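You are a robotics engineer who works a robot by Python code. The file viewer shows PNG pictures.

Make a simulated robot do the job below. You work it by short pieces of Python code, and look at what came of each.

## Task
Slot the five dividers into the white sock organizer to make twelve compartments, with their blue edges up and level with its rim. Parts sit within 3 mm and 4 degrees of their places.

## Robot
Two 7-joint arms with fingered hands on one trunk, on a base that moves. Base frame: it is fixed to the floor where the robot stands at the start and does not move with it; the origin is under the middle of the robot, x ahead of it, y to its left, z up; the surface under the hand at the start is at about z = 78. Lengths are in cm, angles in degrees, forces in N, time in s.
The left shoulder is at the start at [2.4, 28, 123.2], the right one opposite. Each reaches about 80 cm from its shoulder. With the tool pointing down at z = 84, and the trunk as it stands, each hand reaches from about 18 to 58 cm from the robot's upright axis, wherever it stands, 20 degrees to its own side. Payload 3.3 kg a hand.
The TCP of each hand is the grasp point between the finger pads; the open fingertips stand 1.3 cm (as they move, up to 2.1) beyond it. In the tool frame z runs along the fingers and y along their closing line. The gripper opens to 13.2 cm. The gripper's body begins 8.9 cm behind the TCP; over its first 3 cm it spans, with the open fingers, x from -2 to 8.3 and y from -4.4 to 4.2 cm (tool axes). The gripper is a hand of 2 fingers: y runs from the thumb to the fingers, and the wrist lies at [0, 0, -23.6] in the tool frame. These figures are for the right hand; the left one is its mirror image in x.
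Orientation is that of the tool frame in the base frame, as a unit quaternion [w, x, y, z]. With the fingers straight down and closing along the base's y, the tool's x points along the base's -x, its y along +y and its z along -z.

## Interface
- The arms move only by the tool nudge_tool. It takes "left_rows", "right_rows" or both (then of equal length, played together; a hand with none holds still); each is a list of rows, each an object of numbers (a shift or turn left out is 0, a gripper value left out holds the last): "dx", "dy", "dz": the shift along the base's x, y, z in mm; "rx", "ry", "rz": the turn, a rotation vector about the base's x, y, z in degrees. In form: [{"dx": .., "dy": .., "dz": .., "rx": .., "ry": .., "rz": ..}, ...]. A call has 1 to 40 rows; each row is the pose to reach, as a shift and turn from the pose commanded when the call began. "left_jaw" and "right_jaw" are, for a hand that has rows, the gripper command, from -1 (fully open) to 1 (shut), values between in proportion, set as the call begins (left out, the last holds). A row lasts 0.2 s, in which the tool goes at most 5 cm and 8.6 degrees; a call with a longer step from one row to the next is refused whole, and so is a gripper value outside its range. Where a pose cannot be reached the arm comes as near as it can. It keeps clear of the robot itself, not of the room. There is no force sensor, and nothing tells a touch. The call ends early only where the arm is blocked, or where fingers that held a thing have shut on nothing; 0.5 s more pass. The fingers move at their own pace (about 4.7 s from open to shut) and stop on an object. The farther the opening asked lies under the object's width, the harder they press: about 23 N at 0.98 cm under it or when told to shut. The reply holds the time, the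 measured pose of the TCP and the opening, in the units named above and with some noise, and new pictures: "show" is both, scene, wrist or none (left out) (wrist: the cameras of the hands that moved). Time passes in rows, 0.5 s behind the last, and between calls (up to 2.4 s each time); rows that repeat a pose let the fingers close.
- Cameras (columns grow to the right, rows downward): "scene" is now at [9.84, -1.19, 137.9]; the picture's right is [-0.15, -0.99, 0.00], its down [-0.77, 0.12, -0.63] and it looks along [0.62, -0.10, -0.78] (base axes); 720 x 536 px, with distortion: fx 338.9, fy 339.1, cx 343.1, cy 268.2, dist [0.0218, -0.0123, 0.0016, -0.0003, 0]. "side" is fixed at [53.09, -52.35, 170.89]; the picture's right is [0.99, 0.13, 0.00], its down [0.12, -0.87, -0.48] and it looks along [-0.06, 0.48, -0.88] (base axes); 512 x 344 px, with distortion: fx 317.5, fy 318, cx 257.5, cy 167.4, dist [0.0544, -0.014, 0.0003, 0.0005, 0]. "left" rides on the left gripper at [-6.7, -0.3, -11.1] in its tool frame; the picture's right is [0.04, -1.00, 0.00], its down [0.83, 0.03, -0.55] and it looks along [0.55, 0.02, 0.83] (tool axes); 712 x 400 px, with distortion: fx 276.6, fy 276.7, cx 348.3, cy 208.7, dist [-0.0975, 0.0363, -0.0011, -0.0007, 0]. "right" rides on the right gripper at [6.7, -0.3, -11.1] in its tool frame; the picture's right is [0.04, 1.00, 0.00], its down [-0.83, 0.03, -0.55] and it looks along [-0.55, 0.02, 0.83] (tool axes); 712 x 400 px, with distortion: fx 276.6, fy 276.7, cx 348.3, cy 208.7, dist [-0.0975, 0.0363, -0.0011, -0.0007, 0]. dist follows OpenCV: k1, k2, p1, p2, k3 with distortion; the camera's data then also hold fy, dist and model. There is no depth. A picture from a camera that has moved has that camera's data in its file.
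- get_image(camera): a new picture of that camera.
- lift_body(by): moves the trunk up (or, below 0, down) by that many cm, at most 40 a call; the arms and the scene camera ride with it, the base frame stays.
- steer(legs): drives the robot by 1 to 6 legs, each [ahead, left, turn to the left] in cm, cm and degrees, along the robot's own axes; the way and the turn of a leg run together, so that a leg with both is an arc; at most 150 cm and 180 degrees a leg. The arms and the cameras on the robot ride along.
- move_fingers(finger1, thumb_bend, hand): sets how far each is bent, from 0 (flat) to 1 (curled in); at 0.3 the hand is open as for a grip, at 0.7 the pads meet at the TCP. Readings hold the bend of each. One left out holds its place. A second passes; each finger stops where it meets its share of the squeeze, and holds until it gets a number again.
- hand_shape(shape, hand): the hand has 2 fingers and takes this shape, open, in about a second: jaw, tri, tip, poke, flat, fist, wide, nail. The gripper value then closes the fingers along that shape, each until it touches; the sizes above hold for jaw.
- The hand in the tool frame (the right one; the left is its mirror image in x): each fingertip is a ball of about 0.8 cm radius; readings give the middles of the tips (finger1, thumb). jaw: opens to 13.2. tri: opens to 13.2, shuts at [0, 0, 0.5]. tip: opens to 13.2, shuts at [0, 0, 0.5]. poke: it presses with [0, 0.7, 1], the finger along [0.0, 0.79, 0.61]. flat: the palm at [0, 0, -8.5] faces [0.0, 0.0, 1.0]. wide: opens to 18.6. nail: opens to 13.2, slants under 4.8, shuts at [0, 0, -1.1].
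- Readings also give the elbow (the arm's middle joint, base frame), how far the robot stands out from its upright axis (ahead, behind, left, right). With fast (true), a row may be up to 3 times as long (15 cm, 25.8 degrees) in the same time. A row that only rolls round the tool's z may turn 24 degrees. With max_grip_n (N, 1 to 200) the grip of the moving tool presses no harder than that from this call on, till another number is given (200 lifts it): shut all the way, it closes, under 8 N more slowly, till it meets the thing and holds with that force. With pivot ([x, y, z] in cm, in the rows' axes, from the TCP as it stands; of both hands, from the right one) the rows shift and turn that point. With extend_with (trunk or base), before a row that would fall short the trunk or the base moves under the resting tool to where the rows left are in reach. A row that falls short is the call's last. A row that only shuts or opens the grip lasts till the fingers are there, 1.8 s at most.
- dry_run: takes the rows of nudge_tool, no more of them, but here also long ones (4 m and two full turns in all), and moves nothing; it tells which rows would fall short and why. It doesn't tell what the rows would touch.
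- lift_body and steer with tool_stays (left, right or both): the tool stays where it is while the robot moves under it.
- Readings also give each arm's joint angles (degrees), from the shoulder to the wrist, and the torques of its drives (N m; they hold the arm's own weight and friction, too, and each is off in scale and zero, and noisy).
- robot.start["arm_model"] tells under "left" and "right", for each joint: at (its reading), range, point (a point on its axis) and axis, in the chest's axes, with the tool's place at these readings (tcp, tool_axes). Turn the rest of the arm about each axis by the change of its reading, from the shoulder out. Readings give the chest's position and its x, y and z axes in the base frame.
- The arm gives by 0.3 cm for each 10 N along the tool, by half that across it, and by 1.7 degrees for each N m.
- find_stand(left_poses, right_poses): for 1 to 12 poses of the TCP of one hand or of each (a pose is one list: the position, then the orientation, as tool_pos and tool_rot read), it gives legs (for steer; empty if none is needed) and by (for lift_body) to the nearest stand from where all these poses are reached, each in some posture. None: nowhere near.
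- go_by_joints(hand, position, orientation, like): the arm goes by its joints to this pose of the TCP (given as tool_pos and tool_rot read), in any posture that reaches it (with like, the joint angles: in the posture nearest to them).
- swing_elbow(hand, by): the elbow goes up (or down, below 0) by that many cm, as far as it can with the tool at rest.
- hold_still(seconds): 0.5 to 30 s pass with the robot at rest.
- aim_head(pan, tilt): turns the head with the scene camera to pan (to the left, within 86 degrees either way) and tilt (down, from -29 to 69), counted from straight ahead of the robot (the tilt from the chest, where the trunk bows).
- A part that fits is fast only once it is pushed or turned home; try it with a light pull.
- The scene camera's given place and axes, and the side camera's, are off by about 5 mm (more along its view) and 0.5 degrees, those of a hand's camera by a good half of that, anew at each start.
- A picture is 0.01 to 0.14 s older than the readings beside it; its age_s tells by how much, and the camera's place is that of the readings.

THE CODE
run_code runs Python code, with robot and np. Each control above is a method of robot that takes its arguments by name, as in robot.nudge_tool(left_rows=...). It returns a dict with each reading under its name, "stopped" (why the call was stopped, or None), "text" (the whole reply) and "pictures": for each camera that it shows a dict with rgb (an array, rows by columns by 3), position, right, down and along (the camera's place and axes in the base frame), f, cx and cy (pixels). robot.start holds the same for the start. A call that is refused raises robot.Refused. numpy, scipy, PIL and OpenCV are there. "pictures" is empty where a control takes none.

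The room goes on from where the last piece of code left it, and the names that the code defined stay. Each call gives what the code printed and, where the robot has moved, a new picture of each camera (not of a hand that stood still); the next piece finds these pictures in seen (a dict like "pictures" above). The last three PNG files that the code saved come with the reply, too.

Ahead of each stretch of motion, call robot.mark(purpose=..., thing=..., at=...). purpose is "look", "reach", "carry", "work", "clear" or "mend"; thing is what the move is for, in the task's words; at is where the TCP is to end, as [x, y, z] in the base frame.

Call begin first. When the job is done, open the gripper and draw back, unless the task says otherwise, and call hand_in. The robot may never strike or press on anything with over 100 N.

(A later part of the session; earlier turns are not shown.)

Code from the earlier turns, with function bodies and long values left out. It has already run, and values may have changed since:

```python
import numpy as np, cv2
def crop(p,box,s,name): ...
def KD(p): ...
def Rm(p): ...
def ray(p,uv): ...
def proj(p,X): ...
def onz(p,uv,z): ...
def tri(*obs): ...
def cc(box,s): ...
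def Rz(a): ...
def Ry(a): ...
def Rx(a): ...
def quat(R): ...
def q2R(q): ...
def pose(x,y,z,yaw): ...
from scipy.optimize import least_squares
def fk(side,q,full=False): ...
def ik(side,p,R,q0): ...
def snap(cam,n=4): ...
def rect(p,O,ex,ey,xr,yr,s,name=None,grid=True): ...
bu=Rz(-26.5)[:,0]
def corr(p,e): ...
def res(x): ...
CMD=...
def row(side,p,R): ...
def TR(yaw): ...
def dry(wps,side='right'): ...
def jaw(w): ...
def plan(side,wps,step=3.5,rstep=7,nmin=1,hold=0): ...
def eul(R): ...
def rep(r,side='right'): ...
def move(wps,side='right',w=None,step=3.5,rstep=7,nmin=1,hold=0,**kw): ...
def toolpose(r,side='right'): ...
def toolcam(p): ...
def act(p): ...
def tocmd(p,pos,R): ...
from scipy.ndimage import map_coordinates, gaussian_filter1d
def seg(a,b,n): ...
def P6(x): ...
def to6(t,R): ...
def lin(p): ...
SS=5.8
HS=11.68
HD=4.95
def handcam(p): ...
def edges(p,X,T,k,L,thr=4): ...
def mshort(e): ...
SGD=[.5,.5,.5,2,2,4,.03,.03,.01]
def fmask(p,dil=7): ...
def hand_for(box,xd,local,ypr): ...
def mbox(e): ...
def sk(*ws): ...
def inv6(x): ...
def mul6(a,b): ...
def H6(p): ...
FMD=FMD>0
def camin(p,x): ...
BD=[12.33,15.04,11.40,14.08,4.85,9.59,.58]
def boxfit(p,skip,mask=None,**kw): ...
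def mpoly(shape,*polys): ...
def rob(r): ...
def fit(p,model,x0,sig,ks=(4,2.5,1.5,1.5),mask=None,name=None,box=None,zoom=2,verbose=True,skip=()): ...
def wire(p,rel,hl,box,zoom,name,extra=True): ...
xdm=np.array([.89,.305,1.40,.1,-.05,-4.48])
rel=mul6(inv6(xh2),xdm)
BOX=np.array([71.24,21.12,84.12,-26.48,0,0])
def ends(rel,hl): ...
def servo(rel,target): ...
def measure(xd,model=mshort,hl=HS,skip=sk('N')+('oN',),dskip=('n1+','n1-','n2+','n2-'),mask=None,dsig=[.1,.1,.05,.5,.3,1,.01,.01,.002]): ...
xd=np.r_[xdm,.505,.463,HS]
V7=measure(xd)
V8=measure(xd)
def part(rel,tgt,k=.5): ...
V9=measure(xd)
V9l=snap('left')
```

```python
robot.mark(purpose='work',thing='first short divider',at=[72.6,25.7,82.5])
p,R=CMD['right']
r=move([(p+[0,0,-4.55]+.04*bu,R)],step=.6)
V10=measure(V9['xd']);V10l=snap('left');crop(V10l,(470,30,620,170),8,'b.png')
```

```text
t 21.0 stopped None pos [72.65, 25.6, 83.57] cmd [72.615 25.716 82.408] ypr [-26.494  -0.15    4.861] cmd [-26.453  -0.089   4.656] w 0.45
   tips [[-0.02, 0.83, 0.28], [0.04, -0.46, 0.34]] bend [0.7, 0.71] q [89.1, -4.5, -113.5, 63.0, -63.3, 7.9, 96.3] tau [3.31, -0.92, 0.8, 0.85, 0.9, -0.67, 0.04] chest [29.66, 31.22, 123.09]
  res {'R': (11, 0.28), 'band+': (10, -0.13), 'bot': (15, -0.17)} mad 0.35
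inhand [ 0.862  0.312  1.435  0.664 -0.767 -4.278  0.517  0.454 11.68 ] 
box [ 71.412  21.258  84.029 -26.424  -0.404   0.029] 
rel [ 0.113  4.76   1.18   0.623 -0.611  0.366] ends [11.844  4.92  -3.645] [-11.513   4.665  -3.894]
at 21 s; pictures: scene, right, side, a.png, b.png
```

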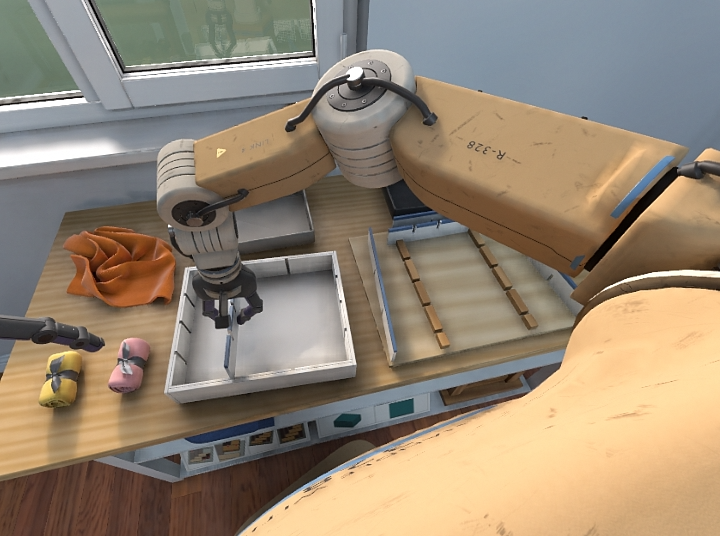

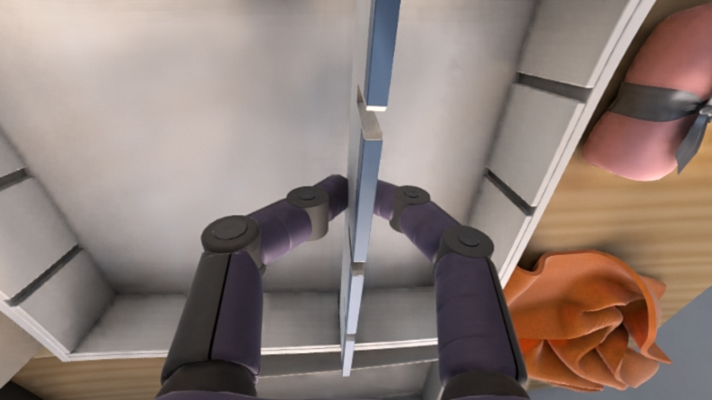

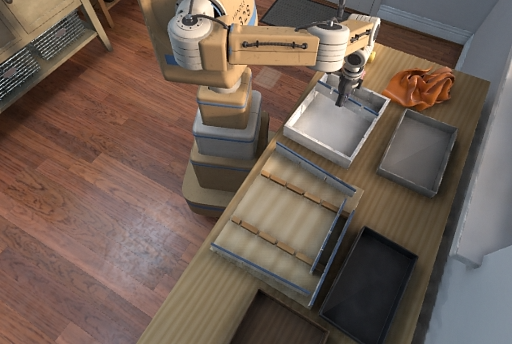

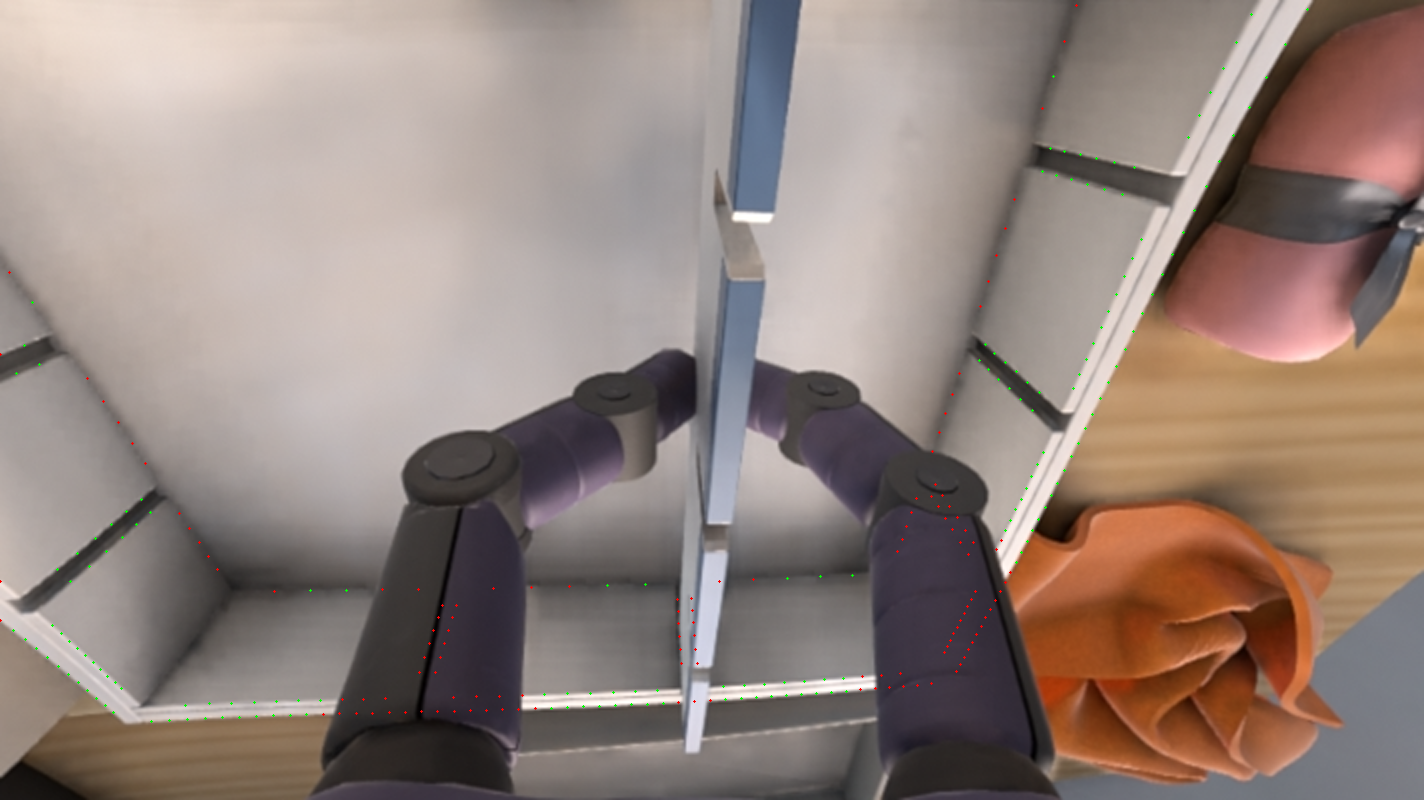

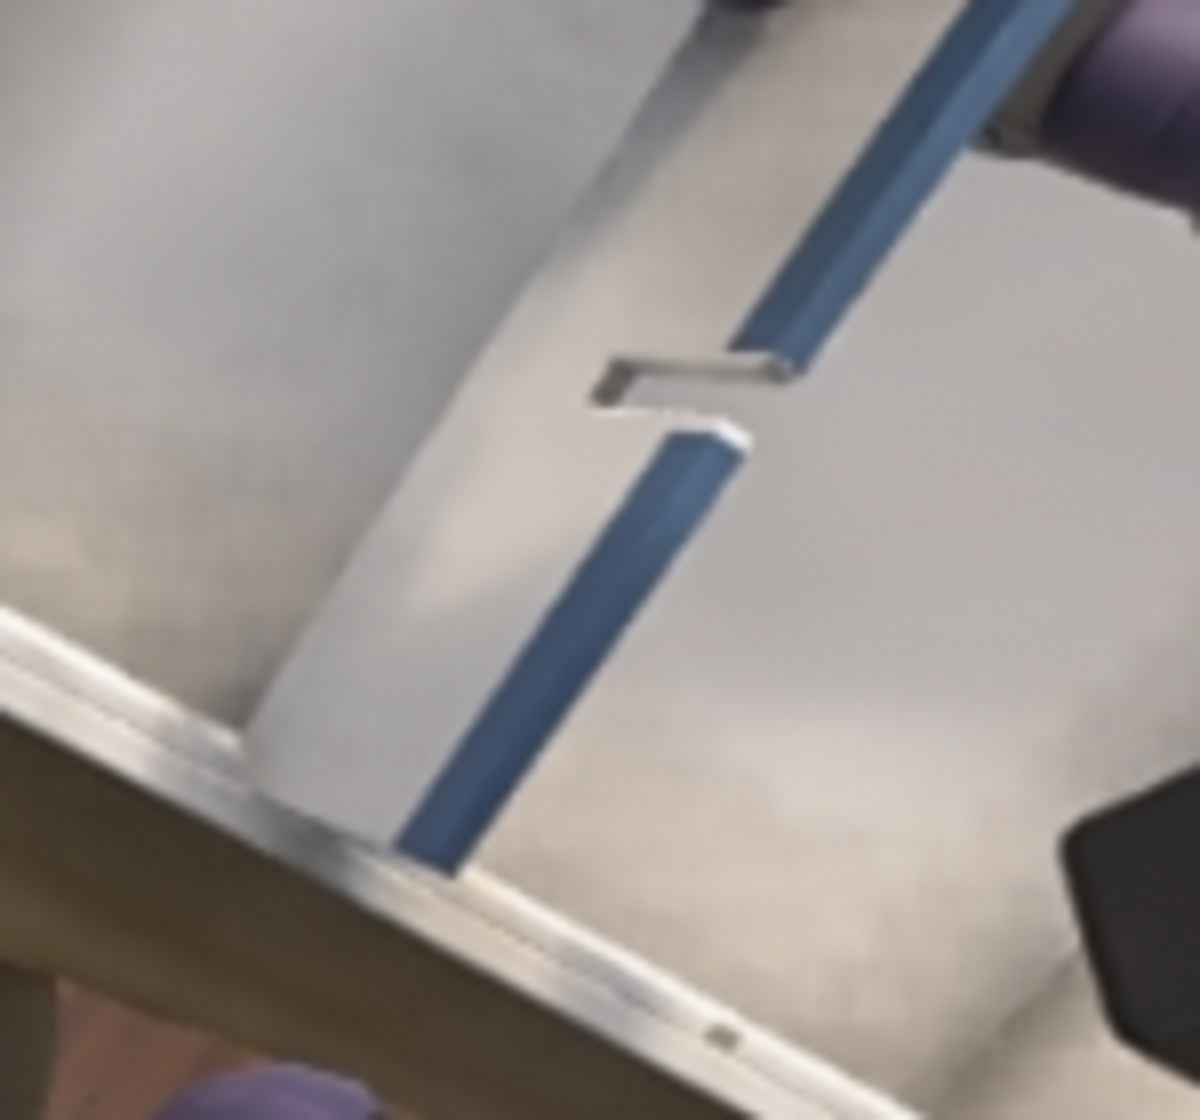

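```python
h=handcam(V10)
def pnp_div(h,obs,x0):
    f=lambda x:np.r_[np.ravel([proj(h,P6(x)[0]+P6(x)[1]@np.array(X))[0]-uv for X,uv in obs]),(x[5]-x0[5])]
    return least_squares(f,x0).x
x0=pnp_div(h,[([-SS-.46,0,0],(376.5,105.5)),([-SS+.46,0,0],(372.5,139.5)),([-.46,0,0],(358.5,261)),([HS,0,0],(346,375.5))],np.array([.9,.5,3.4,0,3,-4.5]));print(x0)
d=fit(h,mshort,np.r_[x0,.505,.46,HS],SGD,ks=(3,1.5,1.5),skip=('n1-','n2+','n2-','n1+'));print(d)
rel=mul6(inv6(V10['xbox']),d);print(rel,ends(rel,HS))
V10s=snap('scene');V10d=snap('side')
crop(V10s,(195,280,275,400),11,'a.png');crop(V10d,(300,60,400,140),12,'b.png');crop(V10,(310,260,390,390),10,'c.png')
```

```text
[ 1.07   0.402  3.551 -0.418  6.081 -4.5  ]
  res {'R': (30, -0.01), 'band+': (25, 0.03), 'bot': (32, -0.02), 'n0+': (4, 0.03), 'n0-': (4, 0.0), 'end': (4, -0.0)} mad 0.09
[ 1.08   0.401  3.548 -0.515  6.002 -3.534  0.504  0.454 11.68 ]
[ 0.338  4.678  3.293 -0.002  6.23   1.133] (array([11.412,  4.776, -2.895]), array([-11.81 ,   4.777,  -0.359]))
at 21 s; pictures: a.png, b.png, c.png
```

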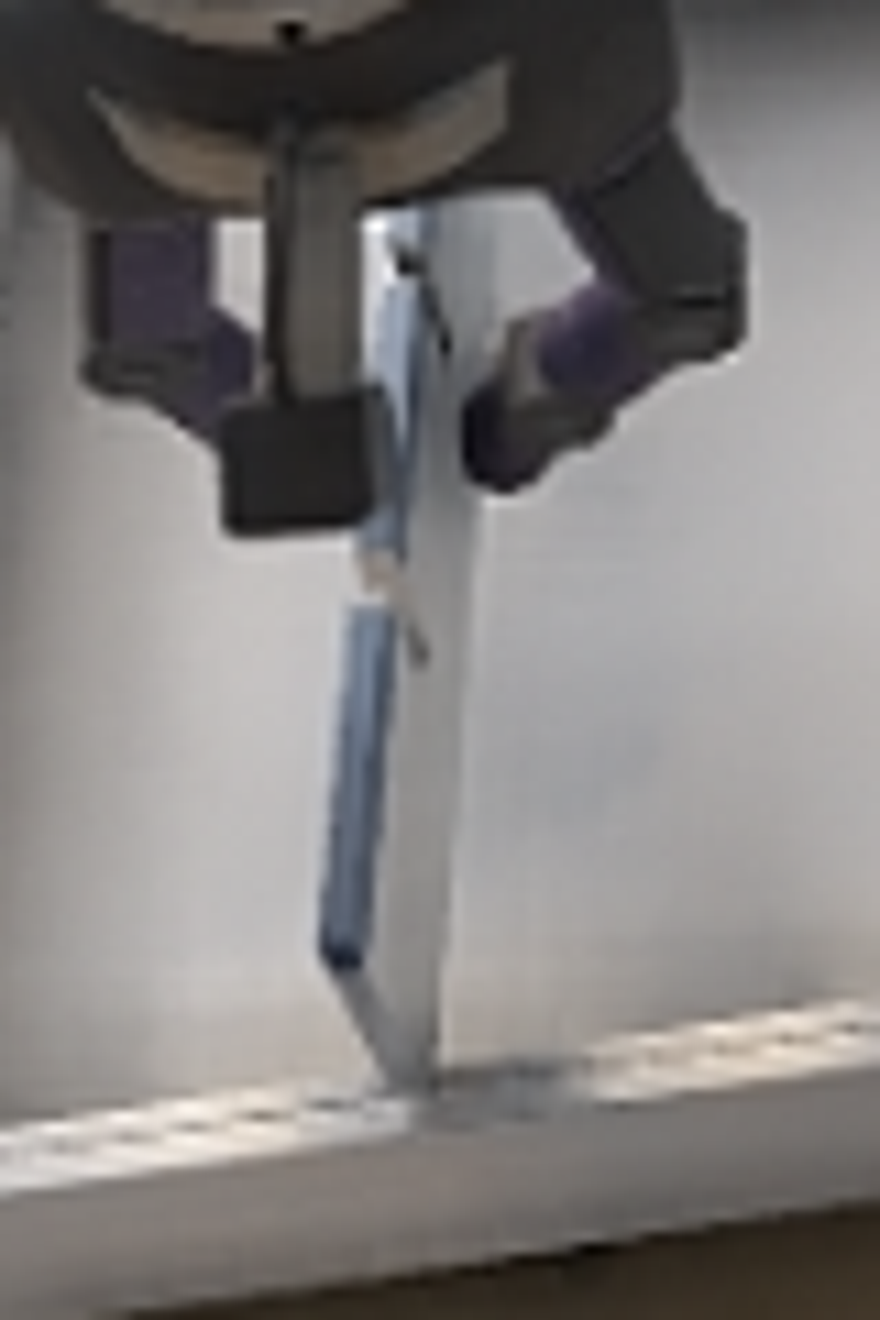

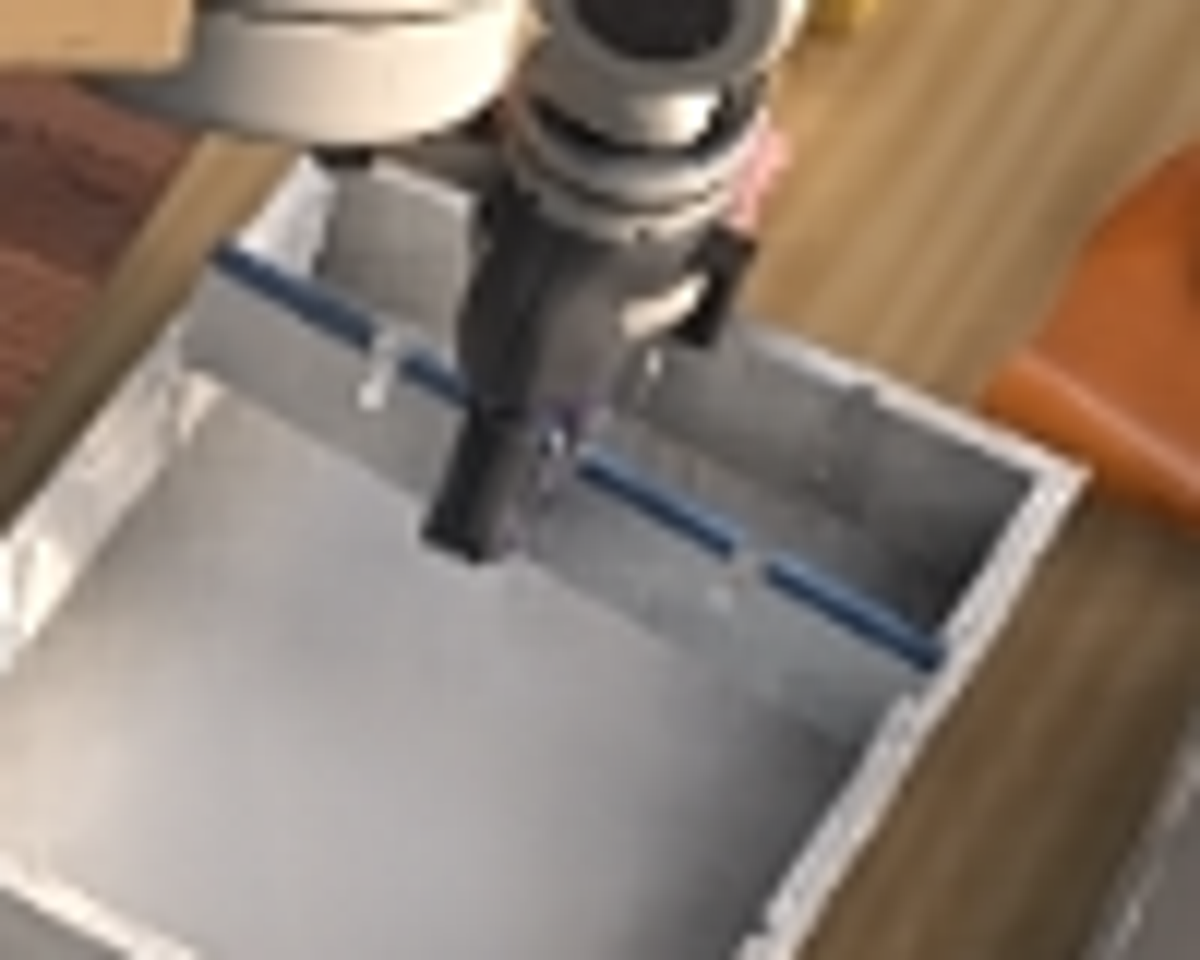

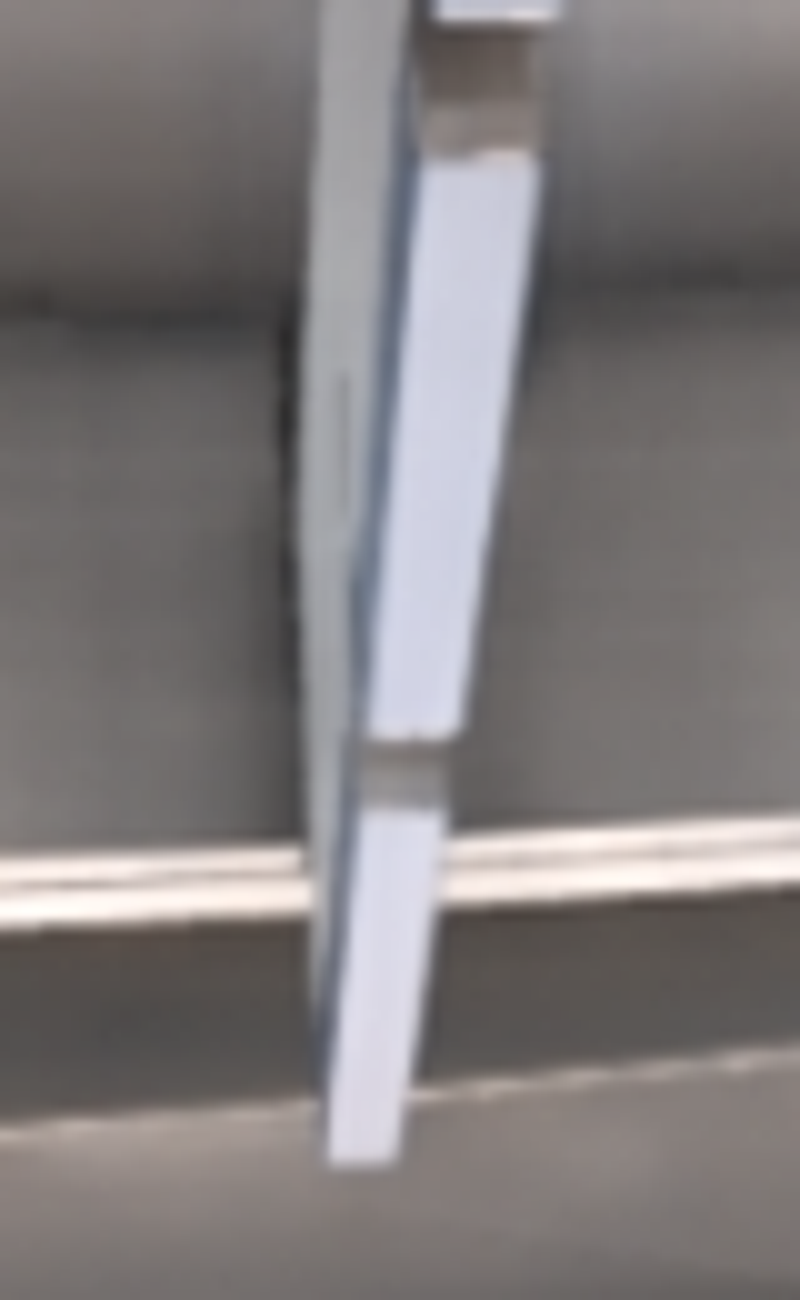

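```python
def bmove(dx=0,dy=0,dz=0,yaw=0,pitch=0,roll=0):
    p,R=CMD['right'];Rb=Rz(BOX[3]);return p+Rb@[dx,dy,dz],Rb@Rz(yaw)@Ry(pitch)@Rx(roll)@Rb.T@R
def initshort(p,prev):
    # coarse search over the in-hand pose, scored by the transverse blue edges
    h=handcam(p);im=cv2.GaussianBlur(p['rgb'][...,0].astype(np.float32),(0,0),1.0);gy=np.gradient(im,axis=0);best=[]
    X=np.array([[-SS-.46,0,0],[-SS+.46,0,0],[-.46,0,0],[HS,0,0],[SS-.46,0,0],[SS+.46,0,0]])
    for dz in np.arange(-1.5,1.51,.1):
        for dp in np.arange(-8,8.1,.25):
            for dx in np.arange(-.3,.31,.1):
                T=mul6(np.r_[dx,0,dz-.45,0,dp,0],mul6(np.r_[0,0,.45,0,0,0],prev));t,R=P6(T);Y=X@R.T+t
                u=proj(h,Y);g=map_coordinates(gy,[u[:,1],u[:,0]],order=1,mode='nearest')
                best.append((min(g[0],15)+min(-g[1],15)+min(abs(g[3]),15)+.3*min(abs(g[4]),15)+.3*min(abs(g[5]),15)-abs(dz)*2-abs(dx)*5,T))
    return np.r_[max(best,key=lambda a:a[0])[1],prev[6:]]
robot.mark(purpose='mend',thing='first short divider',at=[72.7,25.7,84.1])
r=move([bmove(dx=.06,dz=1.65,pitch=-3.5)],step=.4,rstep=1)
V11=snap('right',2);d0=initshort(V11,d);print(d0)
V11=measure(d0,dsig=SGD)
```

```text
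t 22.2 stopped None pos [72.52, 25.65, 84.13] cmd [72.668 25.689 84.058] ypr [-26.652  -3.534   4.491] cmd [-26.453  -3.589   4.655] w 0.33
   tips [[0.01, 0.92, 0.42], [0.03, -0.59, 0.42]] bend [0.7, 0.72] q [90.3, -4.1, -112.6, 68.2, -64.8, 3.1, 100.2] tau [13.97, -0.71, 5.39, 0.29, 0.21, 0.03, 0.05] chest [29.95, 31.34, 123.19]
[ 1.08   0.401  3.448 -0.515  6.002 -3.534  0.504  0.454 11.68 ]
  res {'R': (30, 0.0), 'band+': (26, 0.02), 'bot': (33, -0.02), 'n0+': (4, 0.01), 'n0-': (4, -0.01), 'end': (4, 0.0)} mad 0.07
inhand [ 1.113  0.353  3.344 -0.458  5.863 -3.119  0.51   0.458 11.68 ] 
box [ 71.235  21.228  84.051 -26.588  -0.259   0.052] 
rel [0.166 4.607 3.724 0.025 2.773 1.274] ends [11.593  4.723 -1.784] [-11.74    4.712  -0.655]
at 22 s; pictures: scene, right, side, a.png
```

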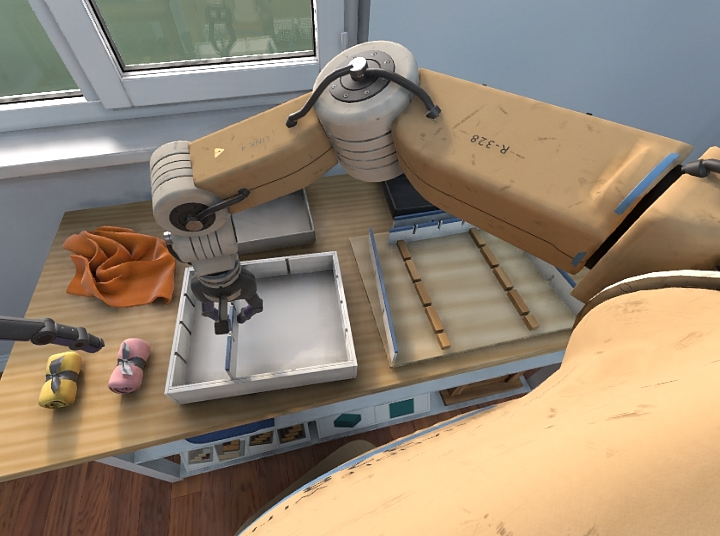

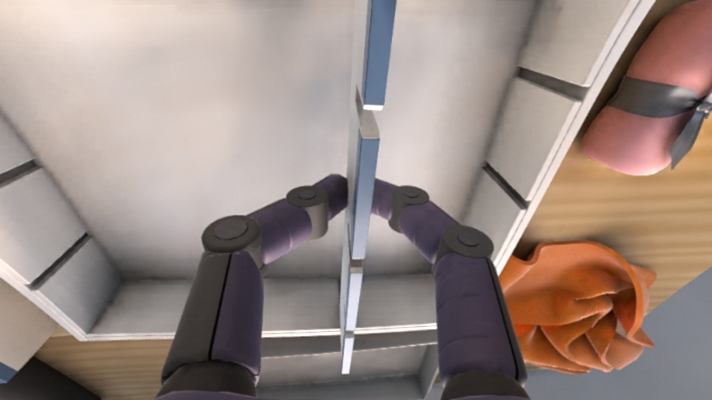

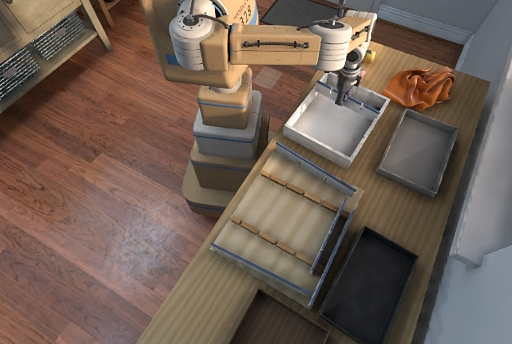

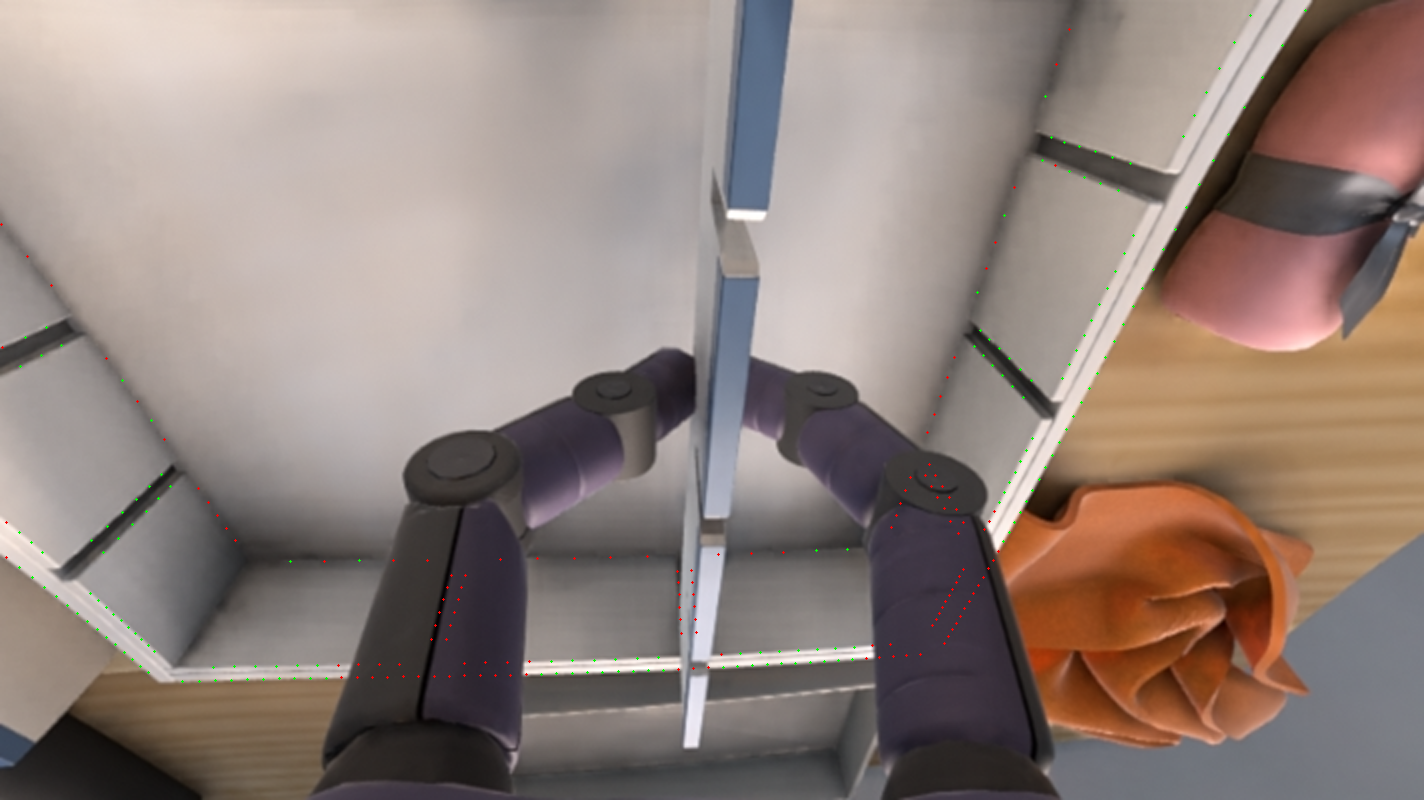

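```python
r=move([servo(V11['rel'],[0,4.75,2.9,0,0,0.3])],step=.3,rstep=.8)
V12=measure(V11['xd'],dsig=SGD)
```

```text
t 23.4 stopped None pos [72.68, 25.53, 83.29] cmd [72.719 25.751 83.192] ypr [-26.491  -6.199   3.7  ] cmd [-26.37   -6.36    3.675] w 0.33
   tips [[0.01, 0.92, 0.42], [0.03, -0.59, 0.42]] bend [0.7, 0.72] q [89.3, -5.7, -113.7, 68.3, -64.9, -0.2, 101.8] tau [13.26, -1.16, 5.19, 0.33, 0.17, -0.15, 0.1] chest [29.95, 31.34, 123.19]
  res {'R': (29, 0.02), 'band+': (25, 0.03), 'bot': (34, -0.02), 'end': (4, 0.01)} mad 0.11
inhand [ 1.495  0.301  3.671 -0.544  8.131 -2.676  0.476  0.458 11.68 ] 
box [ 71.366  21.247  83.937 -26.485  -0.325   0.029] 
rel [0.318 4.599 3.234 0.037 2.202 1.005] ends [11.799  4.693 -2.161] [-11.544   4.678  -1.263]
at 23 s; pictures: scene, right, side, a.png
```

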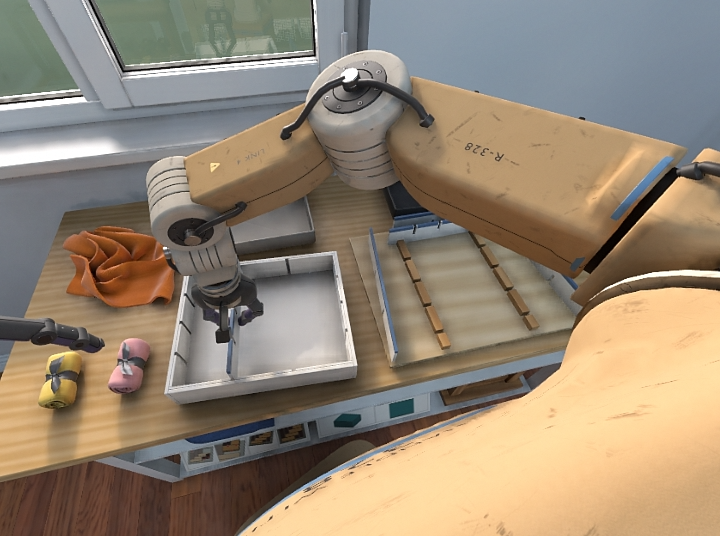

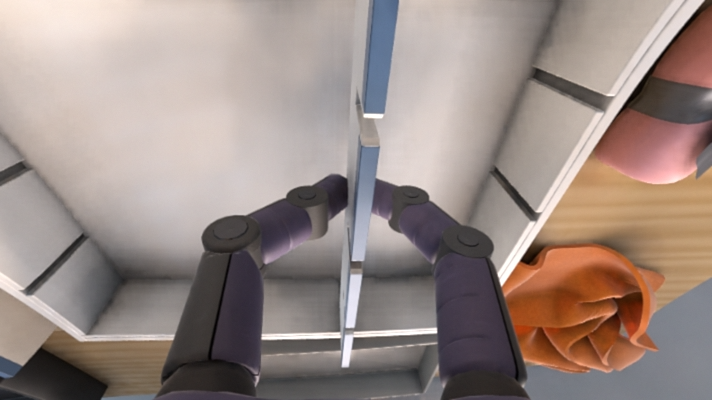

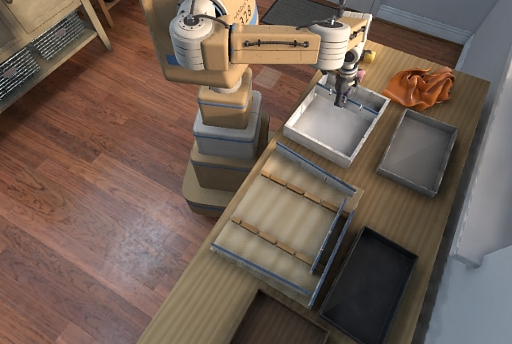

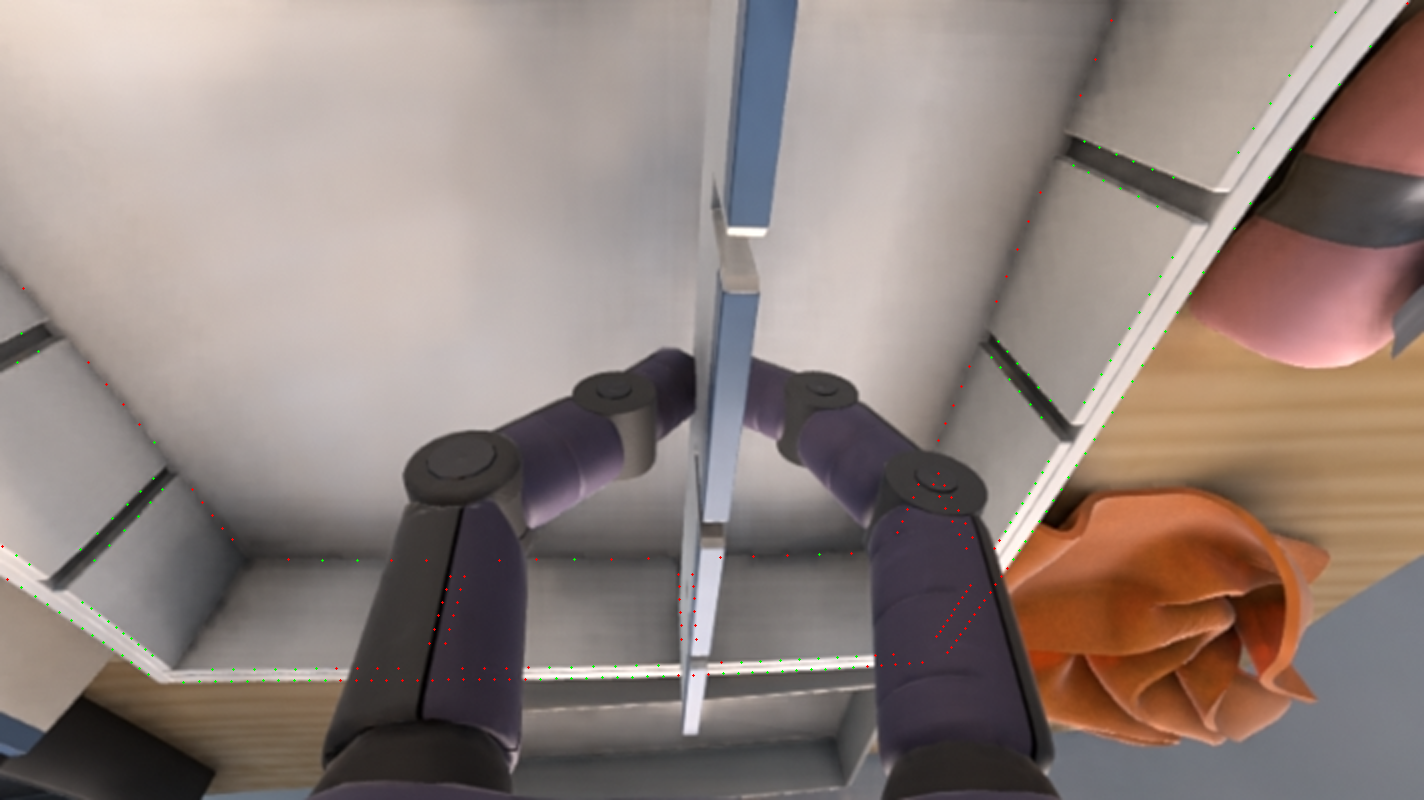

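```python
d0=initshort(V12,V11['xd']);V12=measure(d0,dsig=SGD)
V12l=snap('left');crop(V12l,(470,60,600,170),9,'b.png')
crop(V12,(490,40,650,230),7,'c.png')
```

```text
res {'R': (31, 0.0), 'band+': (25, 0.04), 'bot': (31, -0.0), 'n0+': (4, 0.0), 'n0-': (4, -0.01), 'end': (4, -0.0)} mad 0.07
inhand [ 1.255  0.349  3.294 -0.54   8.101 -3.114  0.508  0.461 11.68 ] 
box [ 71.368  21.255  83.932 -26.503  -0.35    0.021] 
rel [0.119 4.662 2.843 0.058 2.198 0.576] ends [11.6    4.724 -2.551] [-11.742   4.7    -1.655]
at 23 s; pictures: a.png, b.png, c.png
```

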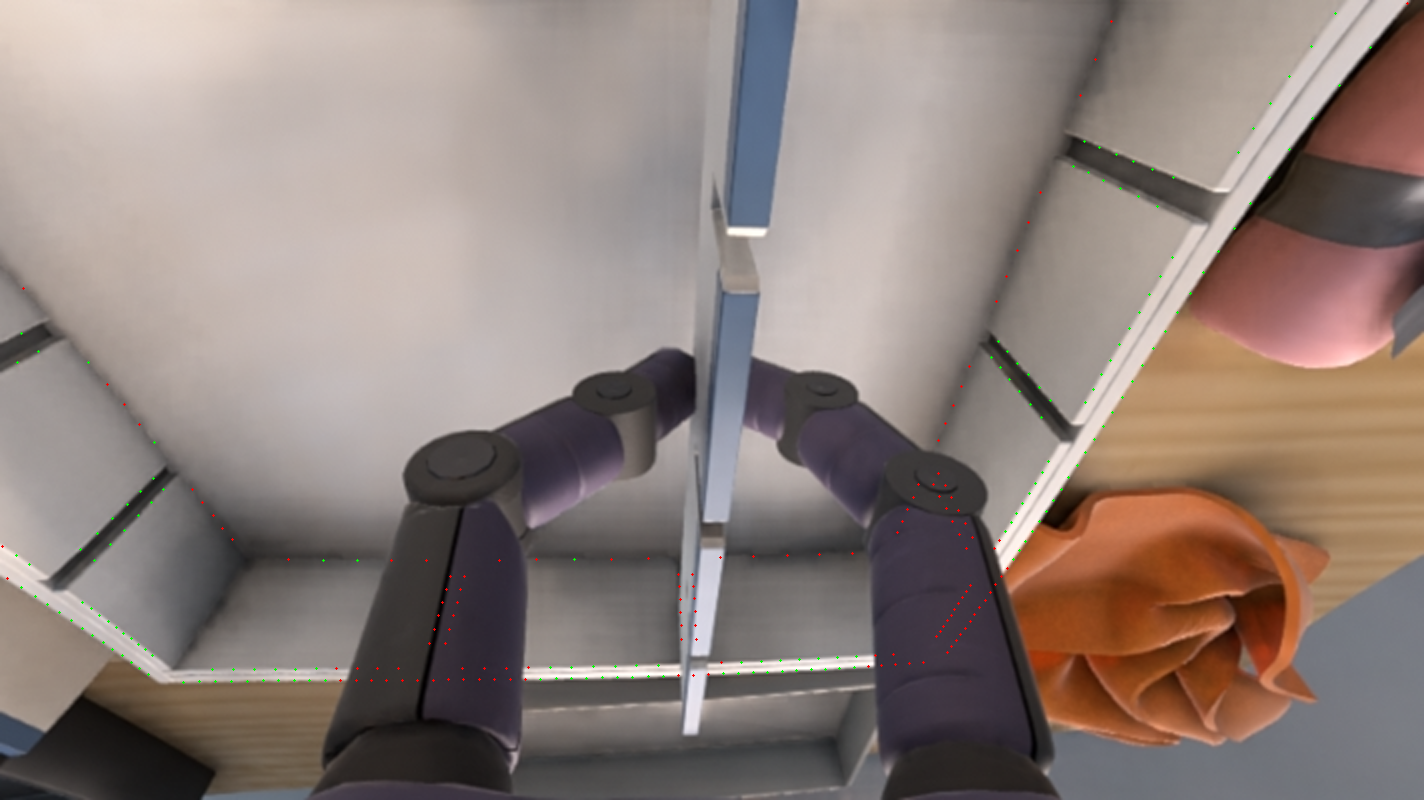

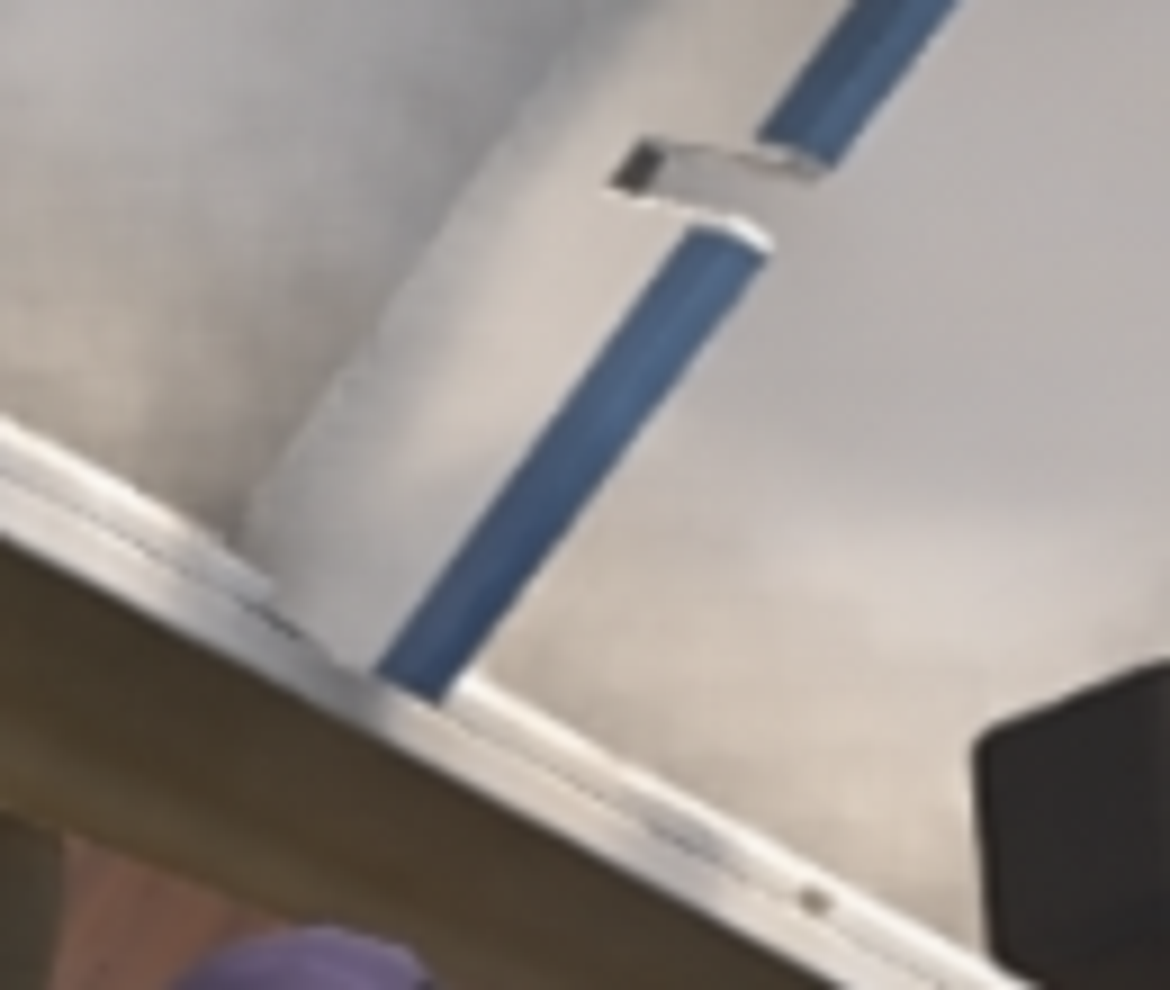

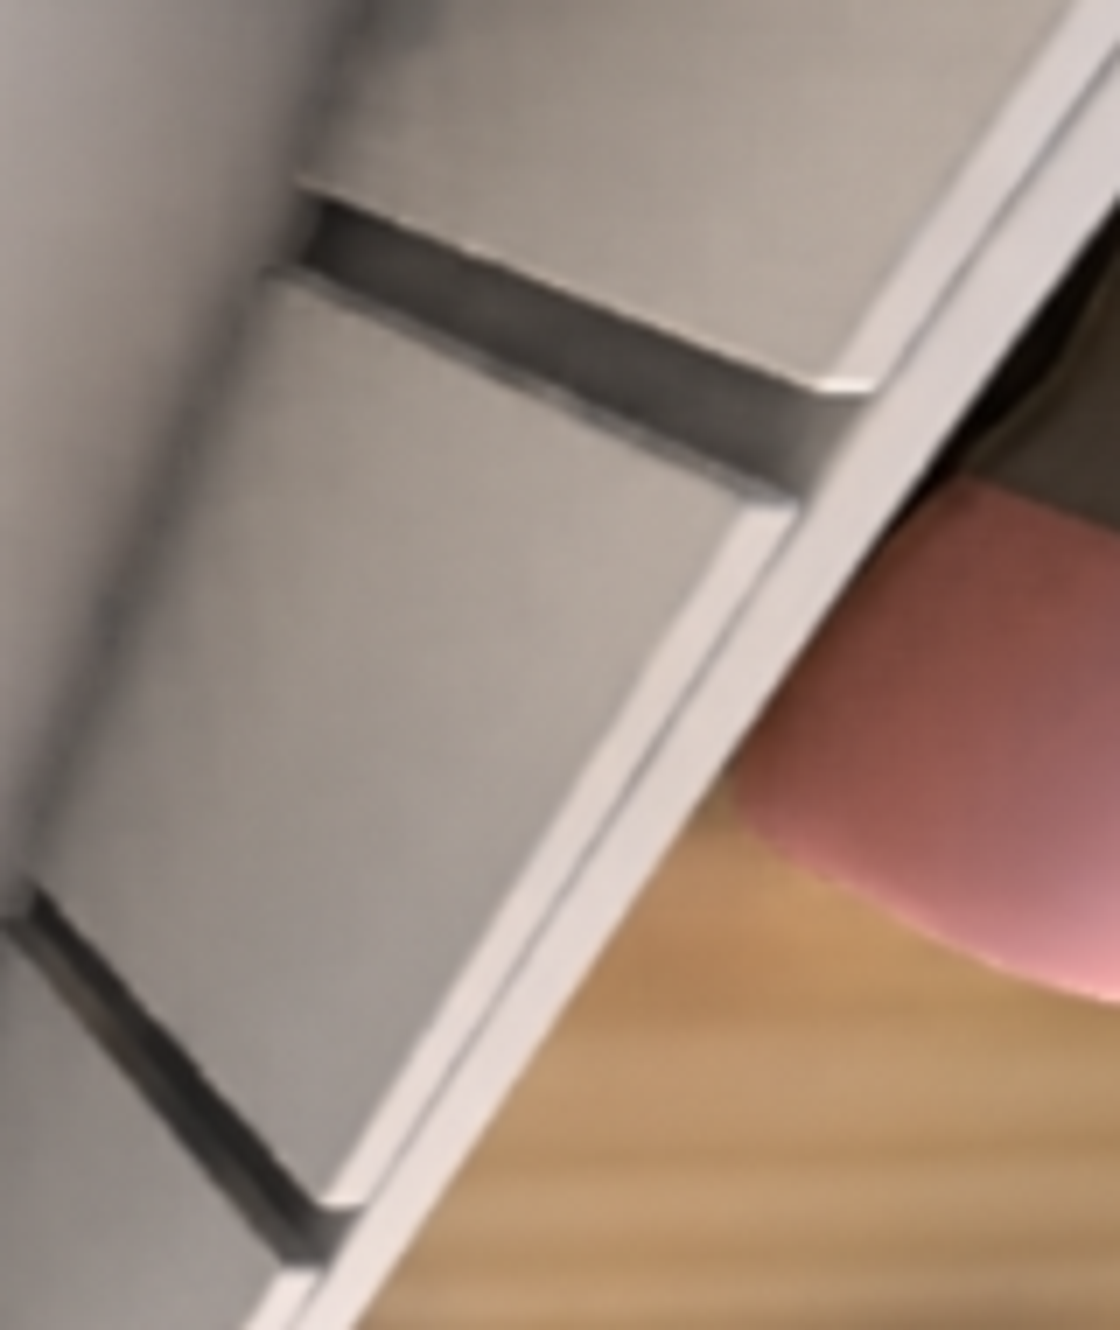

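```python
robot.mark(purpose='work',thing='first short divider',at=[72.8,25.7,80.7])
r=move([bmove(dx=.07,dy=.04,dz=-1.1,pitch=-1,roll=-.3)],step=.3,rstep=1)
V13=snap('right',1);V13=measure(initshort(V13,V12['xd']),dsig=SGD)
```

```text
t 24.4 stopped None pos [72.66, 25.59, 82.41] cmd [72.8   25.756 82.092] ypr [-26.413  -7.507   3.18 ] cmd [-26.336  -7.36    3.371] w 0.33
   tips [[0.01, 0.92, 0.42], [0.03, -0.59, 0.42]] bend [0.7, 0.72] q [88.0, -7.2, -114.9, 66.4, -64.5, -1.3, 101.6] tau [13.95, -1.3, 5.2, 0.28, 0.32, -0.57, 0.09] chest [29.93, 31.34, 123.19]
  res {'R': (30, 0.02), 'band+': (25, 0.02), 'bot': (36, -0.01), 'n0+': (4, -0.01), 'n0-': (4, -0.04), 'end': (4, 0.0)} mad 0.08
inhand [ 1.191  0.346  3.303 -0.5    7.041 -3.098  0.51   0.456 11.68 ] 
box [ 71.434  21.21   83.953 -26.437  -0.297   0.031] 
rel [ 0.066  4.768  1.84   0.01  -0.085  0.015] ends [11.753  4.772 -3.092] [-11.607   4.767  -3.127]
at 24 s; pictures: scene, right, side, a.png
```

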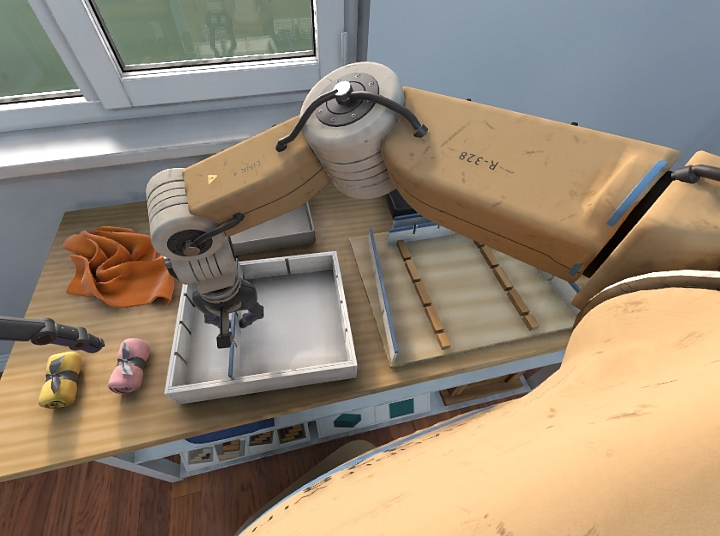

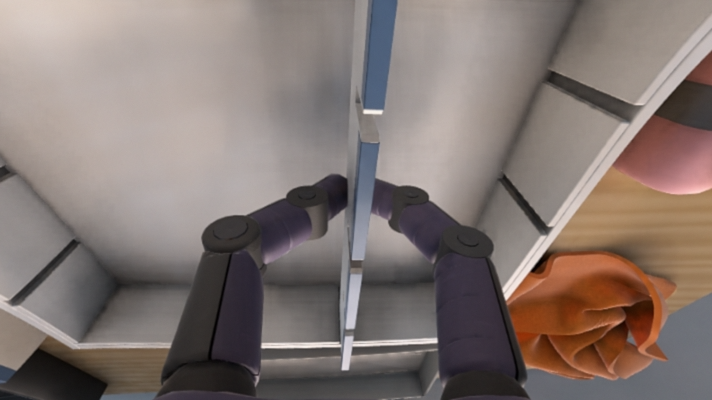

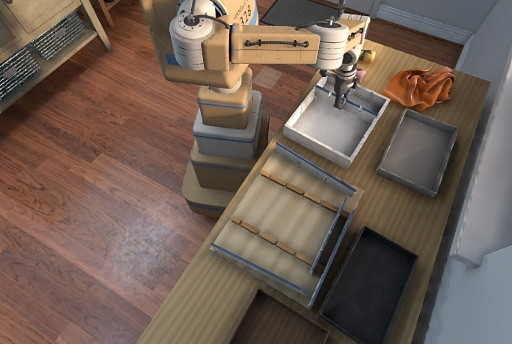

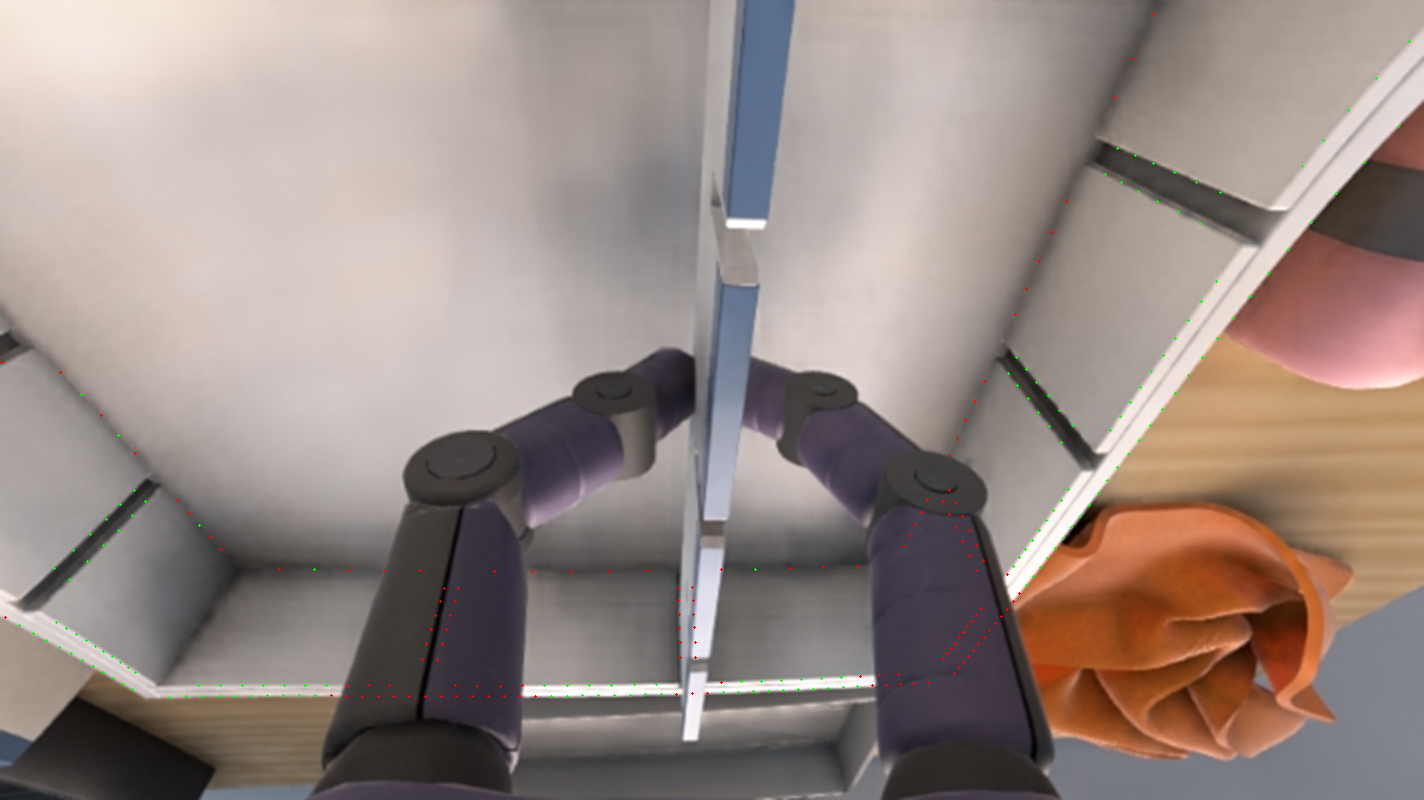

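```python
r=move([bmove(dx=-.01,dz=-1.92)],step=.4)
V14=snap('right',1);V14=measure(initshort(V14,V13['xd']),dsig=SGD)
V14l=snap('left');crop(V14l,(470,40,600,150),9,'b.png')
```

```text
t 25.6 stopped None pos [72.67, 25.56, 80.49] cmd [72.791 25.76  80.172] ypr [-26.517  -7.667   2.989] cmd [-26.336  -7.36    3.371] w 0.28
   tips [[0.01, 0.92, 0.42], [0.03, -0.59, 0.42]] bend [0.7, 0.71] q [85.4, -8.2, -116.3, 63.2, -62.8, -2.0, 100.1] tau [13.19, -1.82, 5.32, 0.55, 0.83, -0.5, 0.11] chest [29.91, 31.32, 123.19]
  res {'R': (30, -0.01), 'band+': (21, 0.01), 'bot': (37, 0.01), 'n0+': (4, -0.01), 'n0-': (4, 0.03), 'end': (4, -0.0)} mad 0.07
inhand [ 1.132  0.304  3.544 -0.499  7.169 -2.86   0.493  0.438 11.68 ] 
box [ 71.315  21.317  84.008 -26.523  -0.242   0.09 ] 
rel [-0.031  4.748  0.215 -0.029 -0.05   0.156] ends [11.653  4.755 -4.725] [-11.707   4.767  -4.745]
at 26 s; pictures: scene, right, side, a.png, b.png
```

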